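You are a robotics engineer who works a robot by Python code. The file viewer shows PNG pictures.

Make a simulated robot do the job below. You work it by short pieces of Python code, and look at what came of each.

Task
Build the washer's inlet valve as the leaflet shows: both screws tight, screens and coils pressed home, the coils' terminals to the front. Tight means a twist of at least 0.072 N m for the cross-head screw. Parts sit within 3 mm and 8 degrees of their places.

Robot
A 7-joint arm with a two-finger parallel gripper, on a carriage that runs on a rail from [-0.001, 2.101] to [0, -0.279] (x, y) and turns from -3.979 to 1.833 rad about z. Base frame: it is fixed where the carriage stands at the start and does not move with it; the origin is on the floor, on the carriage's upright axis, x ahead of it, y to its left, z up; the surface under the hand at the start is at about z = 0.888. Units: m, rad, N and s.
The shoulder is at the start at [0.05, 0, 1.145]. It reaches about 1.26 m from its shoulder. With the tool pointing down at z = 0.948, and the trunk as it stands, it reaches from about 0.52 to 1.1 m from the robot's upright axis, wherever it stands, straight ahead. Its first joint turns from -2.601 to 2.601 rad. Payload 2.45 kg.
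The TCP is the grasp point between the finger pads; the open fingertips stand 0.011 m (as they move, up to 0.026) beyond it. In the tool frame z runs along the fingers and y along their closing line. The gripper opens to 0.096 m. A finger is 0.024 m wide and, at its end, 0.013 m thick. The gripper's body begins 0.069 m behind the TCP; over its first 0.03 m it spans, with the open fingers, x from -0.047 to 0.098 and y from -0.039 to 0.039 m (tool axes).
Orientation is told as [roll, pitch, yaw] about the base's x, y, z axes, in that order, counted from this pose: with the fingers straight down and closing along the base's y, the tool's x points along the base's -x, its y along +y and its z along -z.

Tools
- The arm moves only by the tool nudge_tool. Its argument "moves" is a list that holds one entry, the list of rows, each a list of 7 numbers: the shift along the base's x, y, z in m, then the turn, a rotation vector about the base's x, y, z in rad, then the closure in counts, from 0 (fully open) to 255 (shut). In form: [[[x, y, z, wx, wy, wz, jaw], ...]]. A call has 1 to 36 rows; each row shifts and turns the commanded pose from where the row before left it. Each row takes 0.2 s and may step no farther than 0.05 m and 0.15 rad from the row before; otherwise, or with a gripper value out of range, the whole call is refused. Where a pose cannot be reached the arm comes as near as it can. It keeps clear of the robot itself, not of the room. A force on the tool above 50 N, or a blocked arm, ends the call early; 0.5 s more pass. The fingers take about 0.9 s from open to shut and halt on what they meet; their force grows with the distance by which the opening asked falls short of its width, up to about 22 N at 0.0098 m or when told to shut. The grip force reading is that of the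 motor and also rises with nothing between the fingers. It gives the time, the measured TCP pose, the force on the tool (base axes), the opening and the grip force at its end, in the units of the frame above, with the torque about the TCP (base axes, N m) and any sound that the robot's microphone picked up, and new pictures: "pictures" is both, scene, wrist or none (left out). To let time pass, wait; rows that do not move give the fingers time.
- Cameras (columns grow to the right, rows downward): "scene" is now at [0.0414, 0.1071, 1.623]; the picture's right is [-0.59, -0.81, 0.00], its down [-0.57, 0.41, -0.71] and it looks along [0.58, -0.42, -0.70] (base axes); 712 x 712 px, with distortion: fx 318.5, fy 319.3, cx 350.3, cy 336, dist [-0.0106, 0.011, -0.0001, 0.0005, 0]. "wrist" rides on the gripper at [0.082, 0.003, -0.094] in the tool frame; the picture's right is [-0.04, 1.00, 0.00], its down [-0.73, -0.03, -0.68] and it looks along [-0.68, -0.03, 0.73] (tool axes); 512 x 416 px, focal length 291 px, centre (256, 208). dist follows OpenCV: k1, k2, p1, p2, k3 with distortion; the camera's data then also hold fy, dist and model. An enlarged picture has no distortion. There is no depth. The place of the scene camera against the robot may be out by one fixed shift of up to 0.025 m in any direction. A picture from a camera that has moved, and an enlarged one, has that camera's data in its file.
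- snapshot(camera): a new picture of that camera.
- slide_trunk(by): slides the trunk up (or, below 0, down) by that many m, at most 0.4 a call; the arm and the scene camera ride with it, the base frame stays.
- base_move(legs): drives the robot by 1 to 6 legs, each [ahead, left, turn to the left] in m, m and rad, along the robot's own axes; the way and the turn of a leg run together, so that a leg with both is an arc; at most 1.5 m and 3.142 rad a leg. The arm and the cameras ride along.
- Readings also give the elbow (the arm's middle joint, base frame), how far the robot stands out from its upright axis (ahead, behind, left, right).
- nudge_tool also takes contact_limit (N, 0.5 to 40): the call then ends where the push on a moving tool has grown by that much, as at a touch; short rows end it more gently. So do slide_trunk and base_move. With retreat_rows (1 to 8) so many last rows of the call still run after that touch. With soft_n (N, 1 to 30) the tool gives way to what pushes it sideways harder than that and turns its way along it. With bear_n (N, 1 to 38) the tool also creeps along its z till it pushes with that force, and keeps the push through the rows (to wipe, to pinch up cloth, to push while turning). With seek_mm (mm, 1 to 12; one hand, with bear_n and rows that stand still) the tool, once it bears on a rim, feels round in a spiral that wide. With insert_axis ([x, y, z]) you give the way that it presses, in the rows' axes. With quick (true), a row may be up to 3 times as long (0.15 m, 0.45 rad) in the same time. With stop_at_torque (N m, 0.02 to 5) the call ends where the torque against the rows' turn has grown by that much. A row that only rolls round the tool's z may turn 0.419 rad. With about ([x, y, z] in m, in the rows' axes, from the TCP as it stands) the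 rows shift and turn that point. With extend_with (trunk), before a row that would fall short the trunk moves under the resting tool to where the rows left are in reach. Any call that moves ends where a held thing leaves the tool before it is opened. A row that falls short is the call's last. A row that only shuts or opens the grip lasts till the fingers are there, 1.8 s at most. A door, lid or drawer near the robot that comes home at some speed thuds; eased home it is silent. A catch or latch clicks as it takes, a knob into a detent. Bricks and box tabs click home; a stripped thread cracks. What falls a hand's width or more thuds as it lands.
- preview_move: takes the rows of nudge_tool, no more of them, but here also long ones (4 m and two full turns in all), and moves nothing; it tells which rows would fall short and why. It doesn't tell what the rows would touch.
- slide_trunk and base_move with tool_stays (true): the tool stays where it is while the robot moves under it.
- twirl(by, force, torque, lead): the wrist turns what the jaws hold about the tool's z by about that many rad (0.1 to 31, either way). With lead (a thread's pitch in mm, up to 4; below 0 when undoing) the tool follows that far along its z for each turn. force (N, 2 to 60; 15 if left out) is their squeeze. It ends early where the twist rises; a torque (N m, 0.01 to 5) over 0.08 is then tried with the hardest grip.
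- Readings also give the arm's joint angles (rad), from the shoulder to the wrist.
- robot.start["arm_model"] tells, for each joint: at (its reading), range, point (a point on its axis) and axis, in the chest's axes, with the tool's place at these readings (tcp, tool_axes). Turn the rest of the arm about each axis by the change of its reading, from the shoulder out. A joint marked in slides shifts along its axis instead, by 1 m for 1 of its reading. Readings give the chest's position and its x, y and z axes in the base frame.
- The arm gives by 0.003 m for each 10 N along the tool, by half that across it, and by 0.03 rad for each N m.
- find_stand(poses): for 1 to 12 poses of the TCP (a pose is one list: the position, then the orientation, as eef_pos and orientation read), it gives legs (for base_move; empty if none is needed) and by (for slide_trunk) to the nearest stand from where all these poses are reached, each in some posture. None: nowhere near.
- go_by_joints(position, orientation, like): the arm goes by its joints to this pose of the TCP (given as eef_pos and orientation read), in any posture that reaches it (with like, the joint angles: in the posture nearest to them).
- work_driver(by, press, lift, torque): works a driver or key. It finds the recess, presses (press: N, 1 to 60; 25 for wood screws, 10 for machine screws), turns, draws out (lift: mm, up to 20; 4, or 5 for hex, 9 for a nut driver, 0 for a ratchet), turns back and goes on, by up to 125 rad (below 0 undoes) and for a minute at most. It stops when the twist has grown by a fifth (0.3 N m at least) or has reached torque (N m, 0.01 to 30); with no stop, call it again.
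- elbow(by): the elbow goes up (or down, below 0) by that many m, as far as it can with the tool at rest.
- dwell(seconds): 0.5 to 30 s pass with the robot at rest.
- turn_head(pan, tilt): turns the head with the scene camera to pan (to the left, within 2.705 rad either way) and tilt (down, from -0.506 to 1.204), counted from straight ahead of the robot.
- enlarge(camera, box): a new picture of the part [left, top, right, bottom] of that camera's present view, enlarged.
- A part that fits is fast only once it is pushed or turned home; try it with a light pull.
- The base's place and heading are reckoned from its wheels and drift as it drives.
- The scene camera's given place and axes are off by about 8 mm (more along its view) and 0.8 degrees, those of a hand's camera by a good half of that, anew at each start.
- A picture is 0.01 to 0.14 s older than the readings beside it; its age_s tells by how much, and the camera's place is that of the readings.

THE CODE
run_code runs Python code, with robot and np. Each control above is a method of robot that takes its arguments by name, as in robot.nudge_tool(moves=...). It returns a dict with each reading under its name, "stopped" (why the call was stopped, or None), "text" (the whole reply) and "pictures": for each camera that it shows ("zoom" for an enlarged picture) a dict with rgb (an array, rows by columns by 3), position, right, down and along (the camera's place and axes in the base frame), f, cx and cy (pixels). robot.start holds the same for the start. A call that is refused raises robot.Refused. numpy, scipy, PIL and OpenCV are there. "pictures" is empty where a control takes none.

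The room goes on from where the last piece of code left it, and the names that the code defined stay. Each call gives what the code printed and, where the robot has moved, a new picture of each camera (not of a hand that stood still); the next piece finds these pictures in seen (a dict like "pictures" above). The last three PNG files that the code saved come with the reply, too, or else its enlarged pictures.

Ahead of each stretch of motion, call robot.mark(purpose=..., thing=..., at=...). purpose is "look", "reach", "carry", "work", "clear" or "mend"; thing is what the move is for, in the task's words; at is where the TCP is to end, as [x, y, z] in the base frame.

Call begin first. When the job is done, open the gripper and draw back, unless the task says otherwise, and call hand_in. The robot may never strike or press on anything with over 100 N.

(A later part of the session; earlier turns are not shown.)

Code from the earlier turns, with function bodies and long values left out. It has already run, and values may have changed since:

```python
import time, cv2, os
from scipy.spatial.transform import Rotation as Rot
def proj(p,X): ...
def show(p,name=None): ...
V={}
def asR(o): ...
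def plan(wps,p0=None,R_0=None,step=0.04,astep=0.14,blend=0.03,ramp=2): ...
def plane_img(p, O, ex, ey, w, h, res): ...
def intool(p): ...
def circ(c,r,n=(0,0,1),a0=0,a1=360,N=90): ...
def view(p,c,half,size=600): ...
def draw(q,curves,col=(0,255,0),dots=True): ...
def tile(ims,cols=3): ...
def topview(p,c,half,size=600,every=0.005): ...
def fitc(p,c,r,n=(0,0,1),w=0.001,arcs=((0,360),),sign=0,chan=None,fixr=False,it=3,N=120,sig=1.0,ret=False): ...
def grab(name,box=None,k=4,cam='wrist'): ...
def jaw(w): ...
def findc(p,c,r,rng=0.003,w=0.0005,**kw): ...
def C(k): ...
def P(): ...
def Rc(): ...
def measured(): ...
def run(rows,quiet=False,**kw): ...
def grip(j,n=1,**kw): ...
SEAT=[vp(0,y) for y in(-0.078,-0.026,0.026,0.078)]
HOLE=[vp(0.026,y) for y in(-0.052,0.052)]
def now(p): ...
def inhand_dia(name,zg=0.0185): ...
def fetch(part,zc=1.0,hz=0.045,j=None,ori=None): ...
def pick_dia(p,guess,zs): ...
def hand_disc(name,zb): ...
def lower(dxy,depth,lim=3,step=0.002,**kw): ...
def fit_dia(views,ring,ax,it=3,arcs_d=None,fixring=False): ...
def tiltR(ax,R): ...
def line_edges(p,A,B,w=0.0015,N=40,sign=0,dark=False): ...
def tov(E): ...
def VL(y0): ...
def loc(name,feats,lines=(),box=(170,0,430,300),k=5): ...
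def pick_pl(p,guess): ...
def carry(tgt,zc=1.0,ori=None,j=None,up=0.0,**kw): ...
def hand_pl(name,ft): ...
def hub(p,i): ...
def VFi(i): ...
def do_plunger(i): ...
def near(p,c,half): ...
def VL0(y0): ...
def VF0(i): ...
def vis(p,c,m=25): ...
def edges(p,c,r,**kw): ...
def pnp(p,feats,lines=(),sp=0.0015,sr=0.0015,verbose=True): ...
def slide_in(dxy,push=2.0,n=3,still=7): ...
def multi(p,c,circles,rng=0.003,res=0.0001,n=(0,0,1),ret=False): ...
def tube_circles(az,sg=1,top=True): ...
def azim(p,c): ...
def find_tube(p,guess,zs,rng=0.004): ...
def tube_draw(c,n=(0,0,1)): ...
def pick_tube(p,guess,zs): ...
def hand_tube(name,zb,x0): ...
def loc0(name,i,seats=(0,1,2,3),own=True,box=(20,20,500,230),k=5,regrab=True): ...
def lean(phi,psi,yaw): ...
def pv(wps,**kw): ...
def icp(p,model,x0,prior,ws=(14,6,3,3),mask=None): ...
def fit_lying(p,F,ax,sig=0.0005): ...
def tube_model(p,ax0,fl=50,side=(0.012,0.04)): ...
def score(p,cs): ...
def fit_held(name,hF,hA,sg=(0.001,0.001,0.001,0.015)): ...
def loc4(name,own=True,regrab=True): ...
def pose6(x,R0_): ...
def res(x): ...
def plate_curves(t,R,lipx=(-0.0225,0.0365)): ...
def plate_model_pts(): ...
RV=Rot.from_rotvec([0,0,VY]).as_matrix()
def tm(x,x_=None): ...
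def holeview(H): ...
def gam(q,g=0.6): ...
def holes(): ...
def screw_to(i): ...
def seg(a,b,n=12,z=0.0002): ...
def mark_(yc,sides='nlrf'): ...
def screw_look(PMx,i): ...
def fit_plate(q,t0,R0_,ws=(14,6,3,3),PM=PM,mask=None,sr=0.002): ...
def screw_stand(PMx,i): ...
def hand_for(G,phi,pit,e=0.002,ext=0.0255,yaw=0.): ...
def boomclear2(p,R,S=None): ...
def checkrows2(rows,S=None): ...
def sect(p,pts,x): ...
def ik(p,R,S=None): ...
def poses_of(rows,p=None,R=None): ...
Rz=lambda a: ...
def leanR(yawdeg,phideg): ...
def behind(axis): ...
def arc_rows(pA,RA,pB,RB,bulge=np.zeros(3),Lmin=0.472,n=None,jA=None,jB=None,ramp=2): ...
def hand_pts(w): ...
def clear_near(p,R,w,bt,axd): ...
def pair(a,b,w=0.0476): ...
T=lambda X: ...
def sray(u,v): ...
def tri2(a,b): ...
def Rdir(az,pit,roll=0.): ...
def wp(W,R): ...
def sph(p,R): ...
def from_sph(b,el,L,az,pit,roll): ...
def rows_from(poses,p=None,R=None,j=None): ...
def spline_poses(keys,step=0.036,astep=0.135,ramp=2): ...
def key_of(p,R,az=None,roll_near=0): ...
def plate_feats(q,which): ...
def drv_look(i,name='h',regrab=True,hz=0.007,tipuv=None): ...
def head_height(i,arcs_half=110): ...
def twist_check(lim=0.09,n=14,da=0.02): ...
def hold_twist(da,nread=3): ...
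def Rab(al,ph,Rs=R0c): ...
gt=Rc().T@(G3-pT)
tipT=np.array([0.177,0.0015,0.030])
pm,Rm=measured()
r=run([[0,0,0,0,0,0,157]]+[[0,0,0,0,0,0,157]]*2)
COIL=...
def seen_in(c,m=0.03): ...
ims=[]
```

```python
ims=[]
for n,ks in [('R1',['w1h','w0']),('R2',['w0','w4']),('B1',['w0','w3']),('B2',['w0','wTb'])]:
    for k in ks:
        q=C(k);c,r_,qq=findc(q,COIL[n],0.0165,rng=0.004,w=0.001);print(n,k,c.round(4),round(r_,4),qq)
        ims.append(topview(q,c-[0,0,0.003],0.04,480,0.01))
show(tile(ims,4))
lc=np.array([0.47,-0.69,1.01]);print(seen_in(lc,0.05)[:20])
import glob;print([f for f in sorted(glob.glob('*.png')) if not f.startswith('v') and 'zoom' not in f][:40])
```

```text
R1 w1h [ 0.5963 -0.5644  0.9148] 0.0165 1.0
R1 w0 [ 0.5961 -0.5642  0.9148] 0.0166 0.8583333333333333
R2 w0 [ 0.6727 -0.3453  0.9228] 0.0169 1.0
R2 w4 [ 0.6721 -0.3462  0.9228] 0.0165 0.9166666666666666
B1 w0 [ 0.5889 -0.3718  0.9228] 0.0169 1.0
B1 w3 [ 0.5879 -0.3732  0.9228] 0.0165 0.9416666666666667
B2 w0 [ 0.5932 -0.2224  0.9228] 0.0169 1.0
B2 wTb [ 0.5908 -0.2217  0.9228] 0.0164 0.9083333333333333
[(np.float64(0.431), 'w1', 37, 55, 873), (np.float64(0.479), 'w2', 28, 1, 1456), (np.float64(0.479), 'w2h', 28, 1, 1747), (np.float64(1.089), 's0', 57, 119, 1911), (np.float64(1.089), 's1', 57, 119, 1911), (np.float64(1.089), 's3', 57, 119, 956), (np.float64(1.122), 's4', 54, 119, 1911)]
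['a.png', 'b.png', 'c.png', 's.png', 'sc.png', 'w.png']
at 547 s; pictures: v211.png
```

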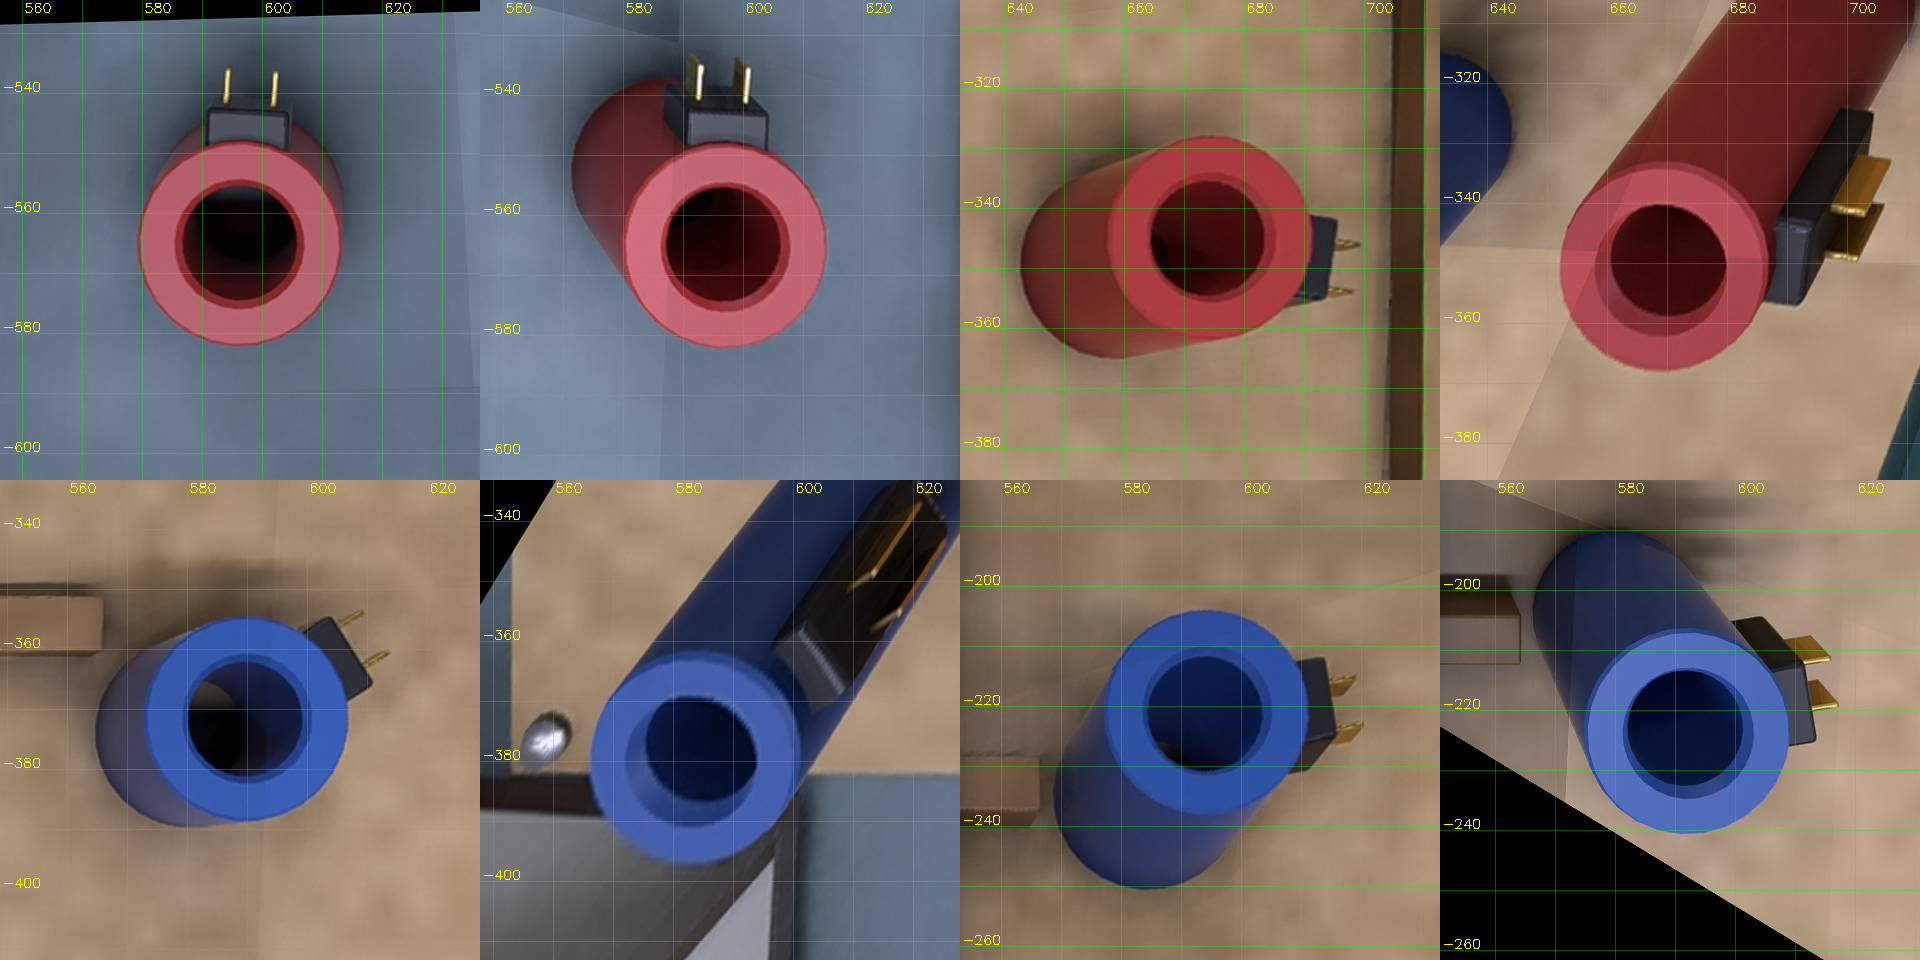

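```python
q=C('w2h');print(q['rgb'].shape)
top=np.array([0.395,-0.466,1.145]);bot=np.array([0.547,-0.476,0.885])
ey=(bot-top);ey[1]=0;Ld=np.linalg.norm(ey);ey/=Ld
im,_=plane_img(q,np.array([0.395,-0.93,1.145]),[0,1,0],ey,1880,1240,0.00025);show(im)
print(RV,np.degrees(Rot.from_matrix(RV).as_rotvec()),SEAT,HOLE)
```

```text
(1350, 1830, 3)
[[ 1.     0.003  0.   ]
 [-0.003  1.    -0.   ]
 [-0.     0.     1.   ]] [ 0.      0.     -0.1719] [array([ 0.7205, -0.7477,  0.9244]), array([ 0.7206, -0.6957,  0.9244]), array([ 0.7208, -0.6437,  0.9244]), array([ 0.7209, -0.5917,  0.9244])] [array([ 0.7465, -0.7218,  0.9244]), array([ 0.7469, -0.6178,  0.9244])]
at 547 s; pictures: v212.png
```

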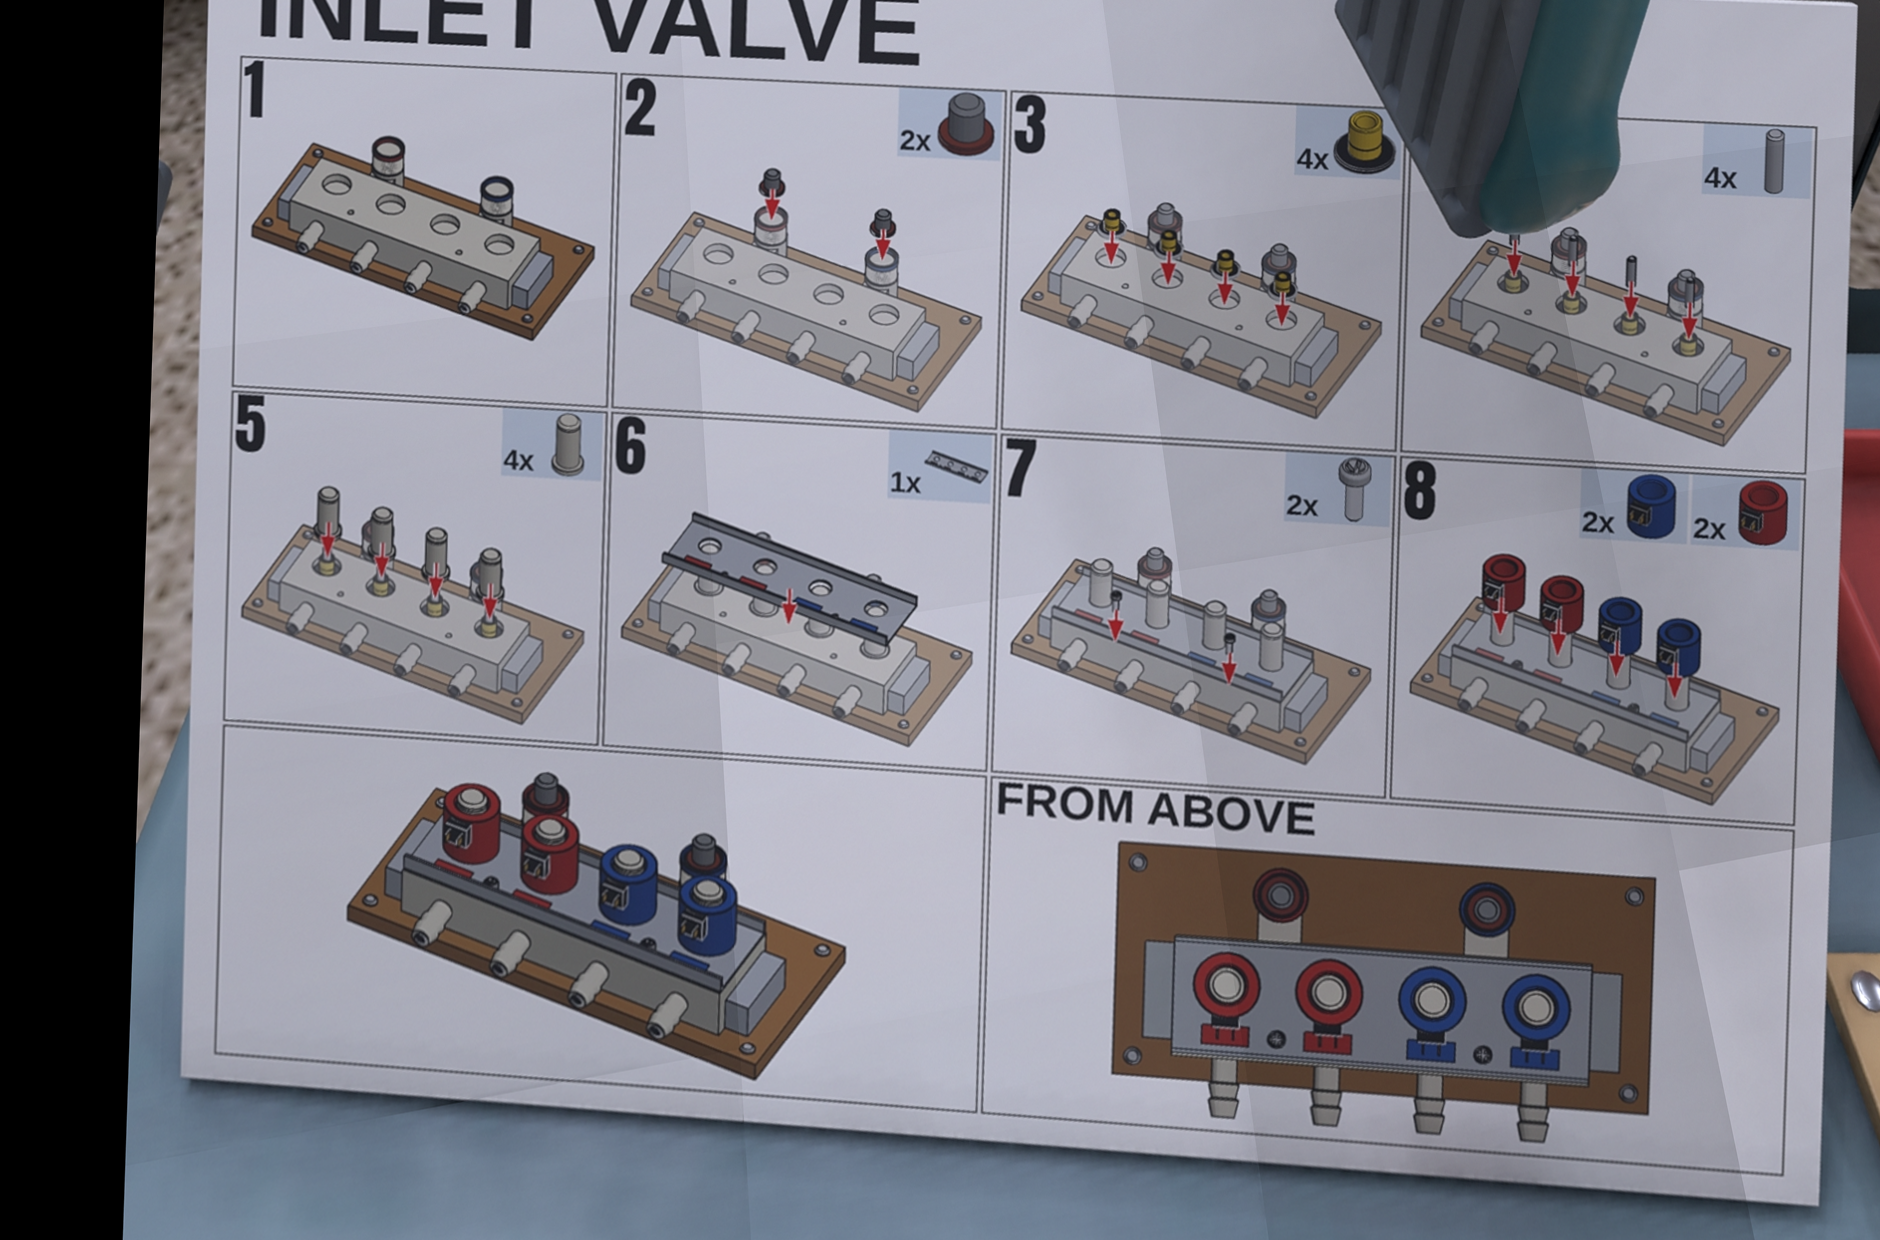

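```python
COIL['R1']=np.array([0.5962,-0.5643,0.9148])
TERM={'R1':87.,'R2':-7.,'B1':31.,'B2':9.}
def yawR(d): return asR([0,0,np.radians(d)])
p0=P();p1=p0-Rc()[:,2]*0.036
rowsA=plan([(p1,None,None)],step=0.014,ramp=1)
hv=COIL['R1']+[0,0,0.045];R1y=yawR(TERM['R1'])
pre=[[*map(float,-Rc()[:,2]*d),0,0,0,157.] for d in (0.005,0.011)]
rowsB=plan([(p0-Rc()[:,2]*0.05,None,157),((0.738,-0.815,1.022),leanR(12,16),145),((0.615,-0.60,1.022),leanR(78,0),jaw(0.052)),(hv+[0,0,0.03],R1y,jaw(0.052)),(hv,R1y,None)],p0=p0-Rc()[:,2]*0.016,step=0.038,blend=0.04,ramp=2)
rows=pre+rowsB
print(np.degrees(Rot.from_matrix(leanR(78,0)@yawR(78).T).as_rotvec()),len(rows),checkrows2(rows))
for p,R in poses_of(rows): print(p.round(3),(p+R@[0,0.025,0.026]).round(3),ik(p,R)[0].round(0),np.round(boomclear2(p,R),3))
print(robot.preview_move(moves=[rows])['text'])
```

```text
[-0.0309  0.1635 -1.4045] 18 (np.float64(0.0068), np.float64(1.0476), np.float64(0.7856))
[ 0.75  -0.876  0.92 ] [ 0.75  -0.867  0.886] [  48.   -5. 1048.  -20.  -65.  -41.] [0.007 1.048]
[ 0.75  -0.871  0.93 ] [ 0.75  -0.861  0.895] [  48.   -4. 1043.  -20.  -65.  -41.] [0.011 1.043]
[ 0.75  -0.865  0.941] [ 0.75  -0.856  0.906] [  48.   -4. 1038.  -20.  -66.  -41.] [0.015 1.038]
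[ 0.749 -0.854  0.962] [ 0.749 -0.843  0.928] [  47.   -3. 1028.  -20.  -67.  -42.] [0.023 1.028]
[ 0.744 -0.835  0.99 ] [ 0.743 -0.822  0.957] [  48.   -1. 1020.  -14.  -72.  -50.] [0.027 1.02 ]
[ 0.736 -0.815  1.013] [ 0.734 -0.799  0.981] [  48.    1. 1013.   -9.  -77.  -57.] [0.036 1.013]
[ 0.725 -0.793  1.022] [ 0.72  -0.776  0.99 ] [ 48.   2. 994.  -7. -79. -65.] [0.039 0.994]
[ 0.711 -0.768  1.022] [ 0.703 -0.752  0.991] [ 48.   2. 971.  -5. -80. -73.] [0.039 0.971]
[ 0.697 -0.744  1.022] [ 0.686 -0.728  0.992] [ 48.   2. 948.  -4. -82. -81.] [0.04  0.948]
[ 0.683 -0.719  1.022] [ 0.669 -0.704  0.993] [ 48.   2. 926.  -2. -83. -88.] [0.042 0.926]
[ 0.669 -0.694  1.022] [ 0.652 -0.68   0.993] [ 48.   2. 904.  -2. -85. -96.] [0.057 0.904]
[ 0.655 -0.669  1.022] [ 0.635 -0.657  0.994] [  48.    2.  883.   -1.  -87. -103.] [0.059 0.883]
[ 0.64  -0.644  1.022] [ 0.619 -0.634  0.995] [  47.    2.  862.   -0.  -89. -111.] [0.061 0.862]
[ 0.626 -0.62   1.022] [ 0.603 -0.612  0.995] [  47.    2.  842.   -0.  -91. -118.] [0.064 0.842]
[ 0.613 -0.595  1.016] [ 0.588 -0.59   0.99 ] [  47.    2.  820.   -0.  -92. -125.] [0.063 0.82 ]
[ 0.599 -0.57   0.994] [ 0.574 -0.568  0.968] [  46.    1.  791.   -0.  -91. -132.] [0.057 0.791]
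[ 0.596 -0.564  0.972] [ 0.571 -0.563  0.946] [  46.   -1.  786.    0.  -89. -133.] [0.05  0.786]
[ 0.596 -0.564  0.96 ] [ 0.571 -0.563  0.934] [  46.   -2.  786.    0.  -88. -133.] [0.047 0.786]
every row is in reach
at 547 s; pictures: scene, wrist
```

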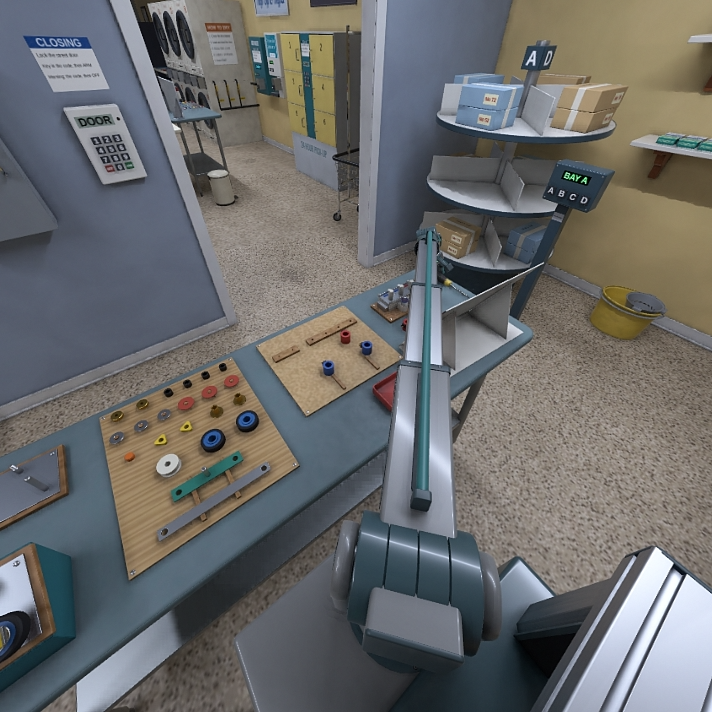

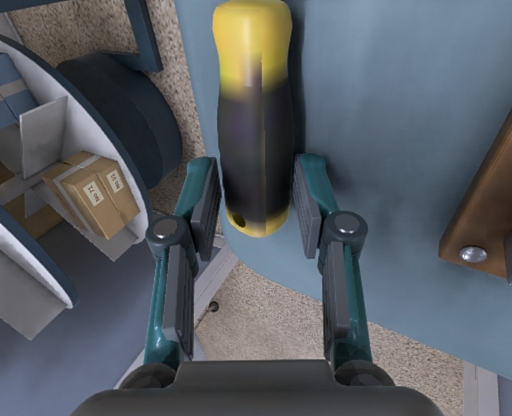

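```python
robot.mark(purpose='reach',thing='red coil',at=[float(x) for x in COIL['R1']+[0,0,0.008]])
r=run(rows)
q=now(grab('cR1',[130,20,390,260],4))
c,r_,qq=findc(q,COIL['R1'],0.0165,rng=0.004,w=0.001);print(c,r_,qq,measured()[0])
show(tile([draw(q,[circ(c,r_)]),topview(q,c-[0,0,0.003],0.04,800,0.01)],2))
```

```text
t 551.4 cmd [ 0.5962 -0.5643  0.9598] meas-cmd mm [-0.9  1.3  0.7] mrad [-4.8  0.8  2.4] F [0.2, -0.5, 0.1] T [-0.02, -0.01, -0.02] open 0.0512 grip 0.0 stopped None
[ 0.5948 -0.564   0.9148] 0.016869393653790227 1.0 [ 0.5953 -0.563   0.9605]
at 551 s; pictures: scene, wrist
```

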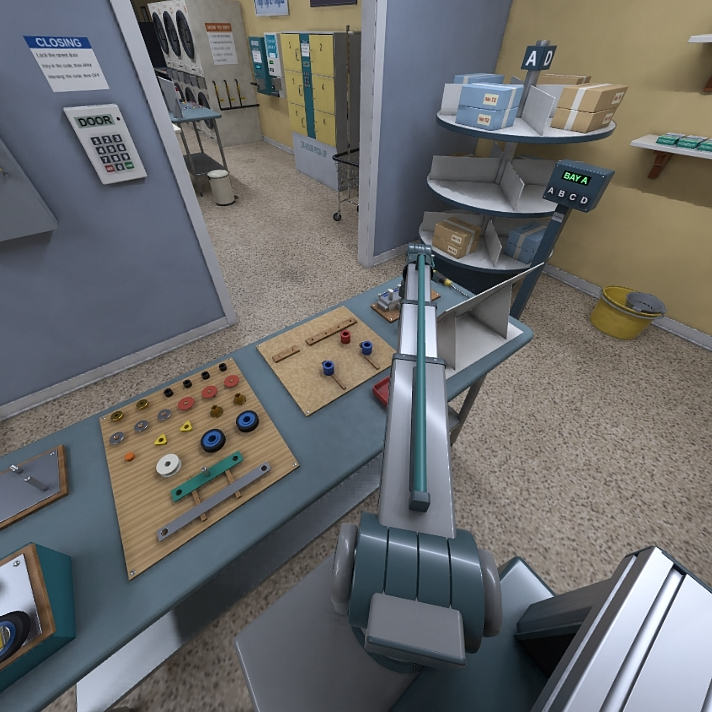

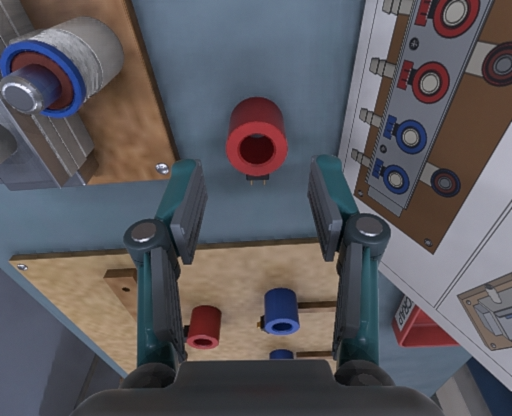

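```python
show(tile([view(draw(q,[circ(c,r_),circ(c-[0,0,0.034],0.017)]),c-[0,0,0.01],0.035,800),topview(q,c-[0,0,0.003],0.04,800,0.01)],2))
print(findc(q,c-[0,0,0.034],0.017,rng=0.002,w=0.001,arcs=((0,360),)))
```

```text
(array([ 0.5949, -0.5633,  0.8808]), np.float64(0.017114972976385985), 0.6166666666666667)
at 551 s; pictures: v214.png
```

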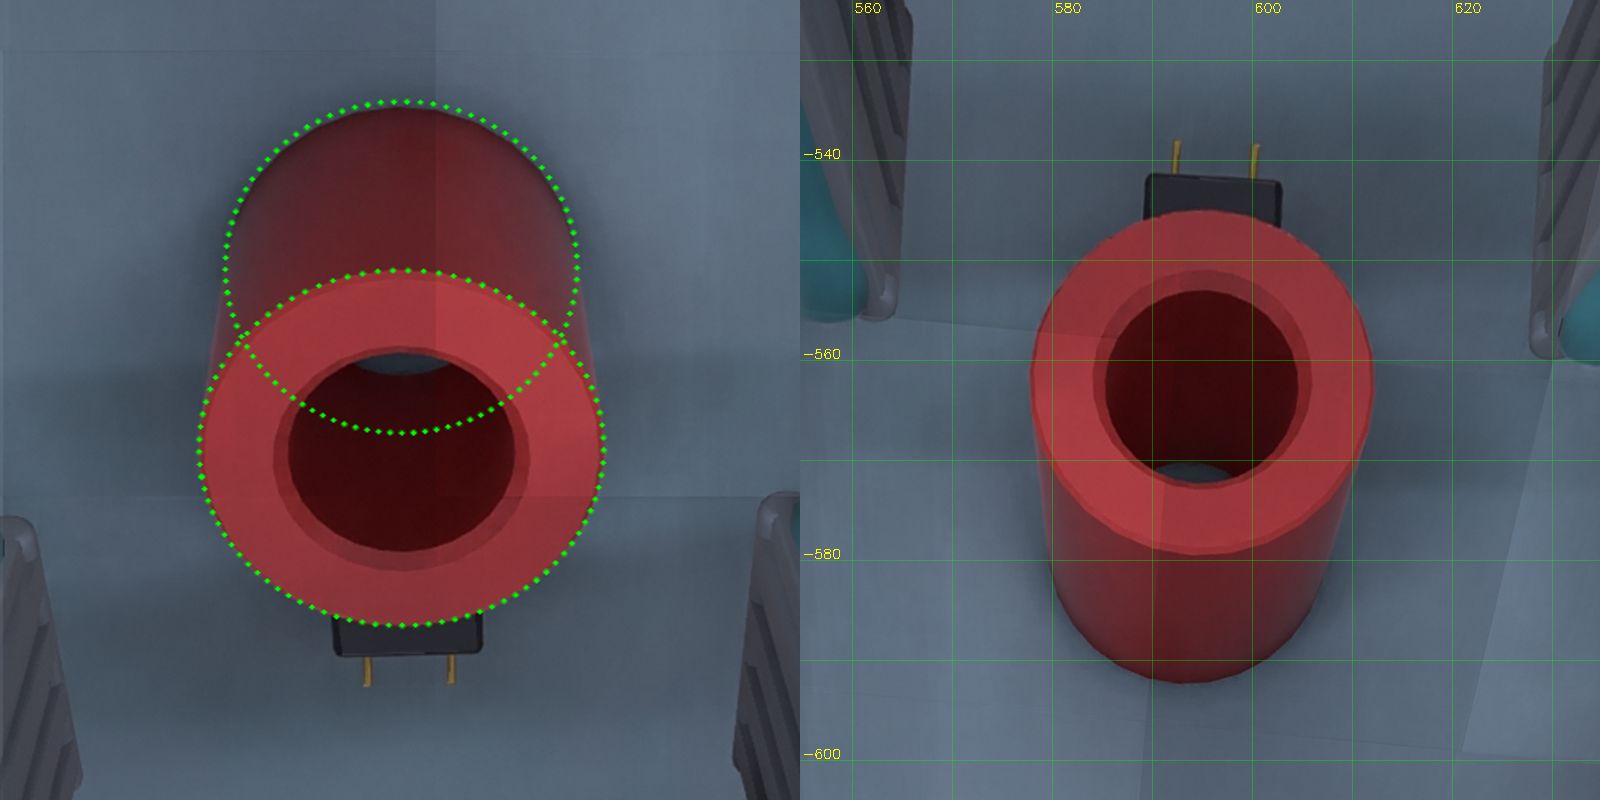

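```python
def take(c,wopen=0.042,dzg=0.008,R=None):
    pm,Rm=measured();tg=c+[0,0,dzg]-Rm[:,1]*0.0004;dv=tg-pm;p0=P()
    rows=plan([(p0+[dv[0],dv[1],dv[2]*0.35],R,None),(p0+dv,R,jaw(wopen))],step=0.012,blend=0.005,ramp=1)
    r=run(rows);print('target',tg.round(4),'err mm',((measured()[0]-tg)*1e3).round(2));return r
r=take(c)
q=now(grab('cR1b',[130,60,390,300],4))
c2,r_,qq=findc(q,c,0.0169,rng=0.003,w=0.001);pm,Rm=measured();print(c2,r_,qq,(Rm.T@(c2-pm)*1e3).round(2))
```

```text
t 553.0 cmd [ 0.5961 -0.5653  0.9221] meas-cmd mm [-0.9  1.1  0.1] mrad [-2.9  1.   1. ] F [-0.2, -0.1, -0.7] T [-0.01, 0.0, 0.03] open 0.042 grip 0.0 stopped None
target [ 0.5952 -0.564   0.9228] err mm [ 0.05 -0.25 -0.63]
[ 0.5952 -0.5631  0.9148] 0.01680874192126371 0.9916666666666667 [-1.16  0.1   7.37]
at 553 s; pictures: scene, wrist, 2065_zoom.png, 2066_zoom.png, 2067_zoom.png
```

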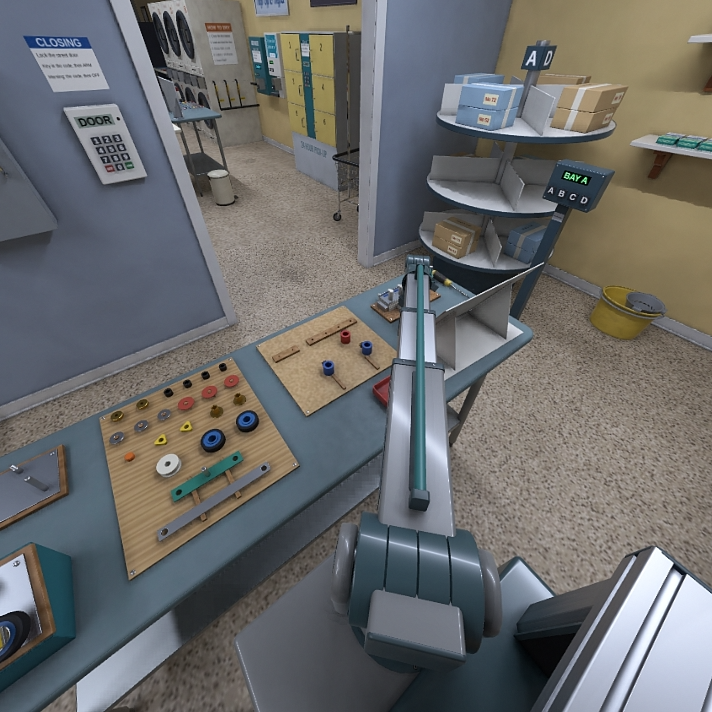

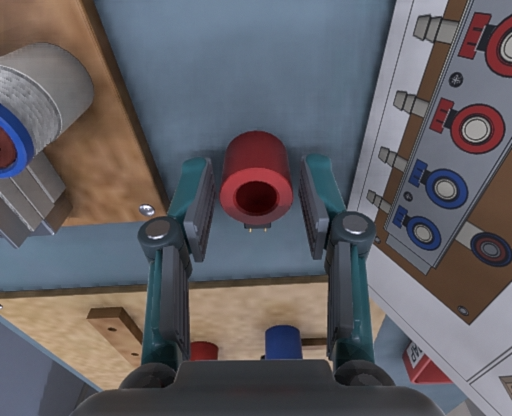

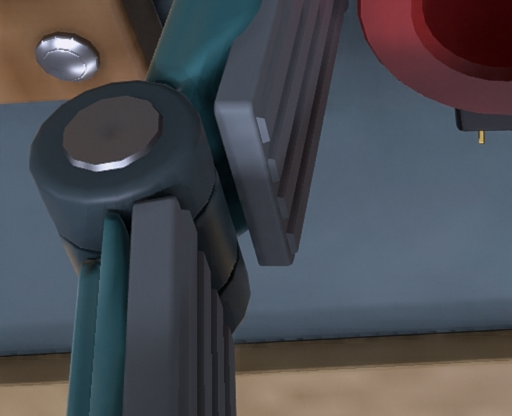

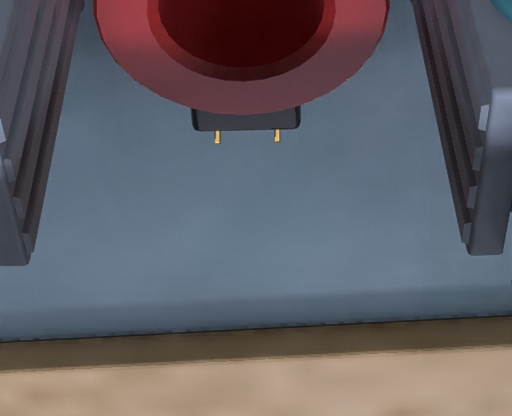

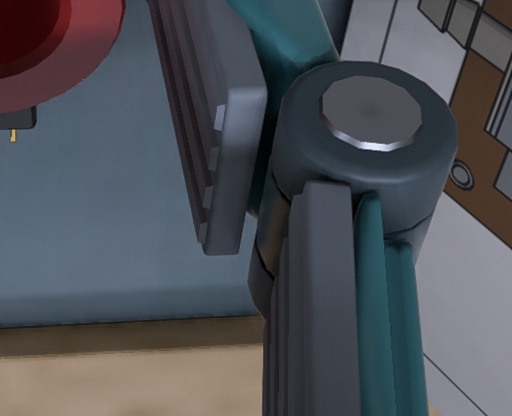

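```python
r=grip(255)
def coil_in_tool(name,z0=0.0075,x0=0.):
    grab(name,[150,100,370,260],5);t=intool(V[name])
    c,r_,qq=findc(t,np.array([x0,0.0004,z0]),0.0169,rng=0.003,w=0.001)
    ci,ri,qi=fitc(t,c,0.0108,w=0.0007)
    print('outer',(c*1e3).round(2),round(r_*1e3,2),qq,'inner',(ci*1e3).round(2),round(ri*1e3,2),qi)
    return t,c,ci
t,ct,ci=coil_in_tool('cR1c',x0=-0.001)
im,_=plane_img(t,np.array([0.035,-0.045,ct[2]+0.003]),[0,1,0],[-1,0,0],900,700,0.0001)
im2,_=plane_img(t,np.array([0.012,-0.045,0.035]),[0,1,0],[0,0,-1],900,700,0.0001)
for k in range(0,900,50):
    cv2.line(im,(k,0),(k,700),(0,255,0),1);cv2.line(im2,(k,0),(k,700),(0,255,0),1)
for k in range(0,700,50): cv2.line(im2,(0,k),(900,k),(0,255,0),1)
show(tile([im,im2],2))
```

```text
t 554.0 cmd [ 0.5961 -0.5653  0.9221] meas-cmd mm [-0.9  1.1  0.2] mrad [-2.7  2.2  1. ] F [-0.2, 0.3, -0.5] T [0.0, 0.02, 0.02] open 0.0342 grip 22.1 stopped None
   mean force: [-0.47, 0.13, 0.17]
outer [-1.24  0.34  7.5 ] 16.83 0.875 inner [-1.68  0.34  7.5 ] 10.73 1.0
at 554 s; pictures: scene, wrist, v215.png
```

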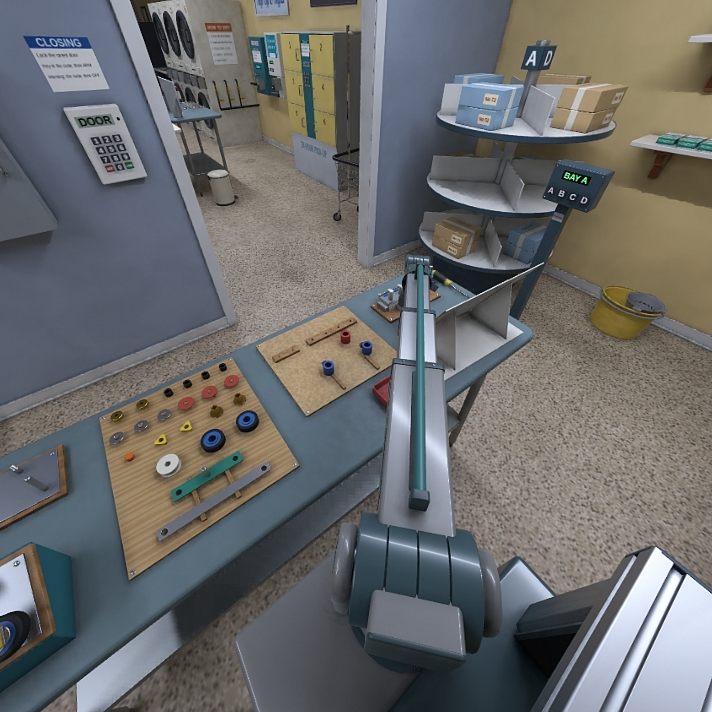

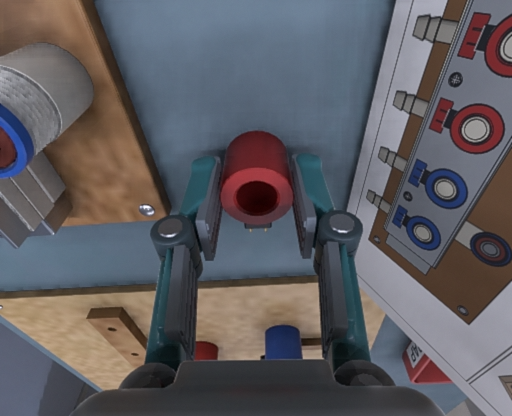

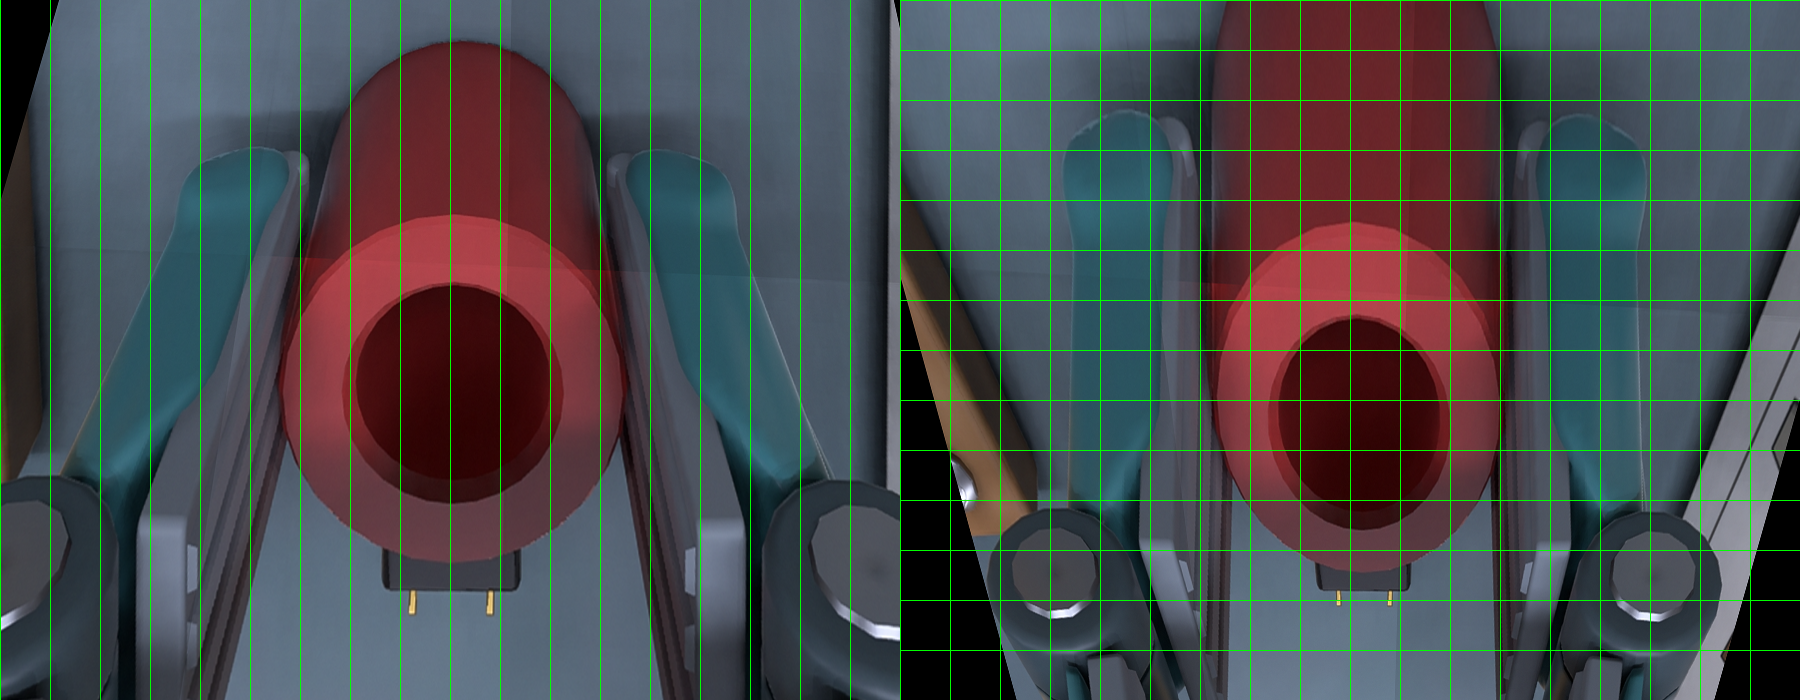

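```python
def coil_fit(t,z0=0.0075,x0=-0.001):
    ci,ri,qi=findc(t,np.array([x0,0.0004,z0]),0.01075,rng=0.003,w=0.0005)
    cf,rf,qf=fitc(t,ci+[0.0003,0,0.0005],0.017,w=0.0007,arcs=((125,235),),fixr=True)
    cb,rb,qb=fitc(t,ci+[0,0,0.0335],0.017,w=0.0015,arcs=((0,70),(290,360)),fixr=True)
    print('inner',(ci*1e3).round(2),round(ri*1e3,2),round(qi,2),'far',(cf*1e3).round(2),round(qf,2),'bottom',(cb*1e3).round(2),round(qb,2))
    return ci,cf,cb
pm,Rm=measured();z0=(Rm.T@(np.array([*pm[:2],0.9148])-pm))[2];print(z0)
ci,cf,cb=coil_fit(t,z0)
show(draw(t,[circ(ci,0.01073),circ(cf,0.017,a0=125,a1=235,N=30),circ(cb,0.017,a0=-70,a1=70,N=40)]))
```

```text
0.007476611535980107
inner [-1.66  0.34  7.48] 10.73 1.0 far [-1.55  0.29  7.98] 1.0 bottom [-1.81  0.29 40.98] 0.94
at 554 s; pictures: v216.png
```

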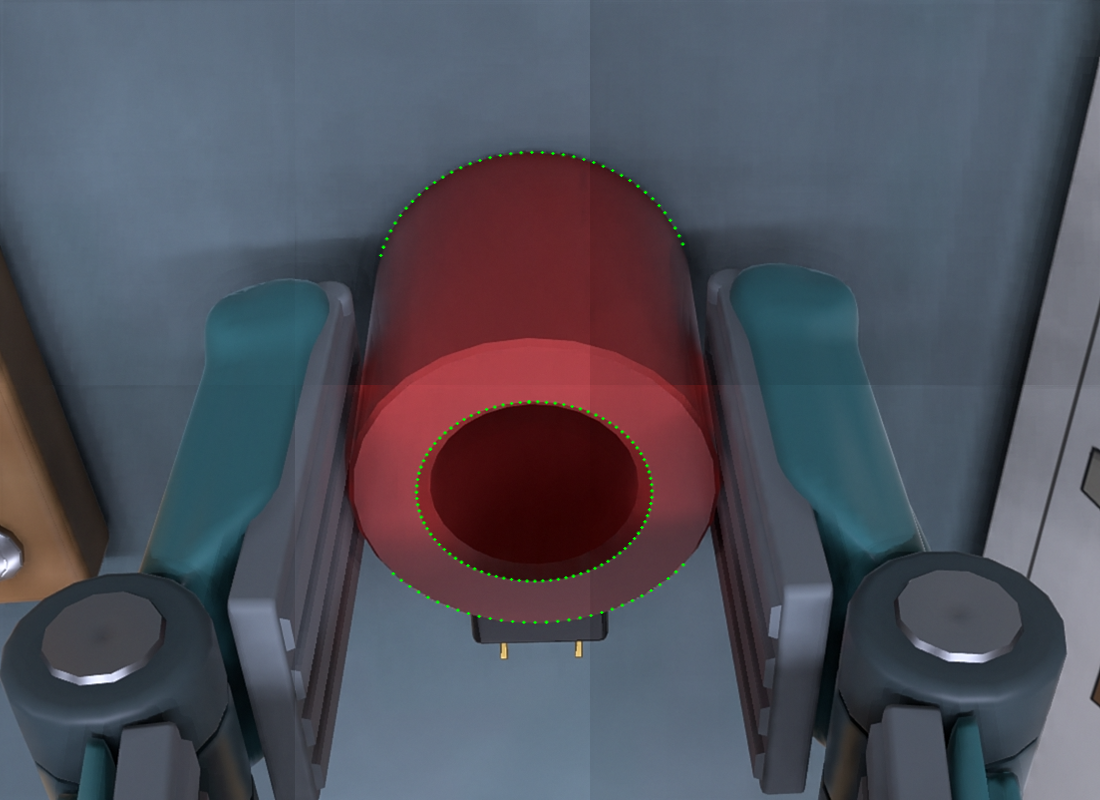

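```python
CT=np.array([-0.0017,0.0003,0.0415]);RP=yawR(-0.17);ZTT=0.9655
def coil_carry(k,CT,RP,gap=0.005,zc=1.032,off=(0,0.0008)):
    tgt=np.array([SEAT[k][0]+off[0],SEAT[k][1]+off[1],ZTT+gap])-RP@CT;p0=P()
    pre=[[0,0,0.004,0,0,0,255.]]
    rows=pre+plan([((p0[0],p0[1],zc-0.008),None,None),((tgt[0],tgt[1],zc+0.004),RP,None),(tgt,RP,None)],p0=p0+[0,0,0.004],blend=0.04,step=0.036,astep=0.135,ramp=2)
    return tgt,rows
tgt,rows=coil_carry(0,CT,RP)
print(tgt,len(rows),checkrows2(rows))
for p,R in poses_of(rows): print(p.round(3),(p+R@CT).round(3))
```

```text
[ 0.7188 -0.7472  1.012 ] 18 (np.float64(0.0367), np.float64(1.0036), np.float64(0.7865))
[ 0.596 -0.565  0.926] [ 0.596 -0.564  0.885]
[ 0.596 -0.565  0.938] [ 0.596 -0.564  0.896]
[ 0.596 -0.565  0.961] [ 0.596 -0.564  0.92 ]
[ 0.597 -0.566  0.996] [ 0.596 -0.564  0.954]
[ 0.603 -0.575  1.017] [ 0.603 -0.574  0.975]
[ 0.61  -0.586  1.024] [ 0.61  -0.584  0.982]
[ 0.62  -0.6    1.026] [ 0.62  -0.599  0.985]
[ 0.63  -0.616  1.027] [ 0.631 -0.614  0.986]
[ 0.641 -0.632  1.028] [ 0.642 -0.63   0.987]
[ 0.652 -0.648  1.029] [ 0.653 -0.646  0.988]
[ 0.662 -0.663  1.03 ] [ 0.663 -0.662  0.989]
[ 0.673 -0.679  1.032] [ 0.674 -0.678  0.99 ]
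[ 0.683 -0.695  1.033] [ 0.685 -0.694  0.991]
[ 0.694 -0.711  1.034] [ 0.696 -0.71   0.992]
[ 0.705 -0.726  1.035] [ 0.706 -0.726  0.993]
[ 0.715 -0.742  1.035] [ 0.717 -0.741  0.994]
[ 0.719 -0.747  1.024] [ 0.72  -0.747  0.982]
[ 0.719 -0.747  1.012] [ 0.72  -0.747  0.971]
at 554 s; pictures: none, as the robot has not moved
```

```python
def coil_carry(k,CT,RP,gap=0.005,zc=1.032,off=(0,0.0008),lead=0.012):
    tgt=np.array([SEAT[k][0]+off[0],SEAT[k][1]+off[1],ZTT+gap])-RP@CT;p0=P()
    pre=[[0,0,0.004,0,0,0,255.]];d=tgt-p0;d[2]=0;d/=np.linalg.norm(d)
    rv=Rot.from_matrix(RP@Rc().T).as_rotvec();Rmid=Rot.from_rotvec(rv*0.22).as_matrix()@Rc()
    rows=pre+plan([((p0[0]+d[0]*lead,p0[1]+d[1]*lead,zc-0.008),Rmid,None),((tgt[0],tgt[1],zc+0.004),RP,None),(tgt,RP,None)],p0=p0+[0,0,0.004],blend=0.04,step=0.036,astep=0.135,ramp=2)
    return tgt,rows
tgt,rows=coil_carry(0,CT,RP);cl=checkrows2(rows);assert cl[0]>0.005
robot.mark(purpose='carry',thing='red coil',at=[float(tgt[0]),float(tgt[1]),0.969])
r=run(rows)
q=now(grab('cR1d',[100,0,480,300],4));show(q)
```

```text
t 557.7 cmd [ 0.7188 -0.7472  1.012 ] meas-cmd mm [-0.2  0.6  0.5] mrad [1.3 2.7 2.6] F [1.0, 0.3, -1.6] T [-0.03, 0.02, 0.0] open 0.0342 grip 22.3 stopped None
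at 558 s; pictures: scene, wrist, v217.png
```

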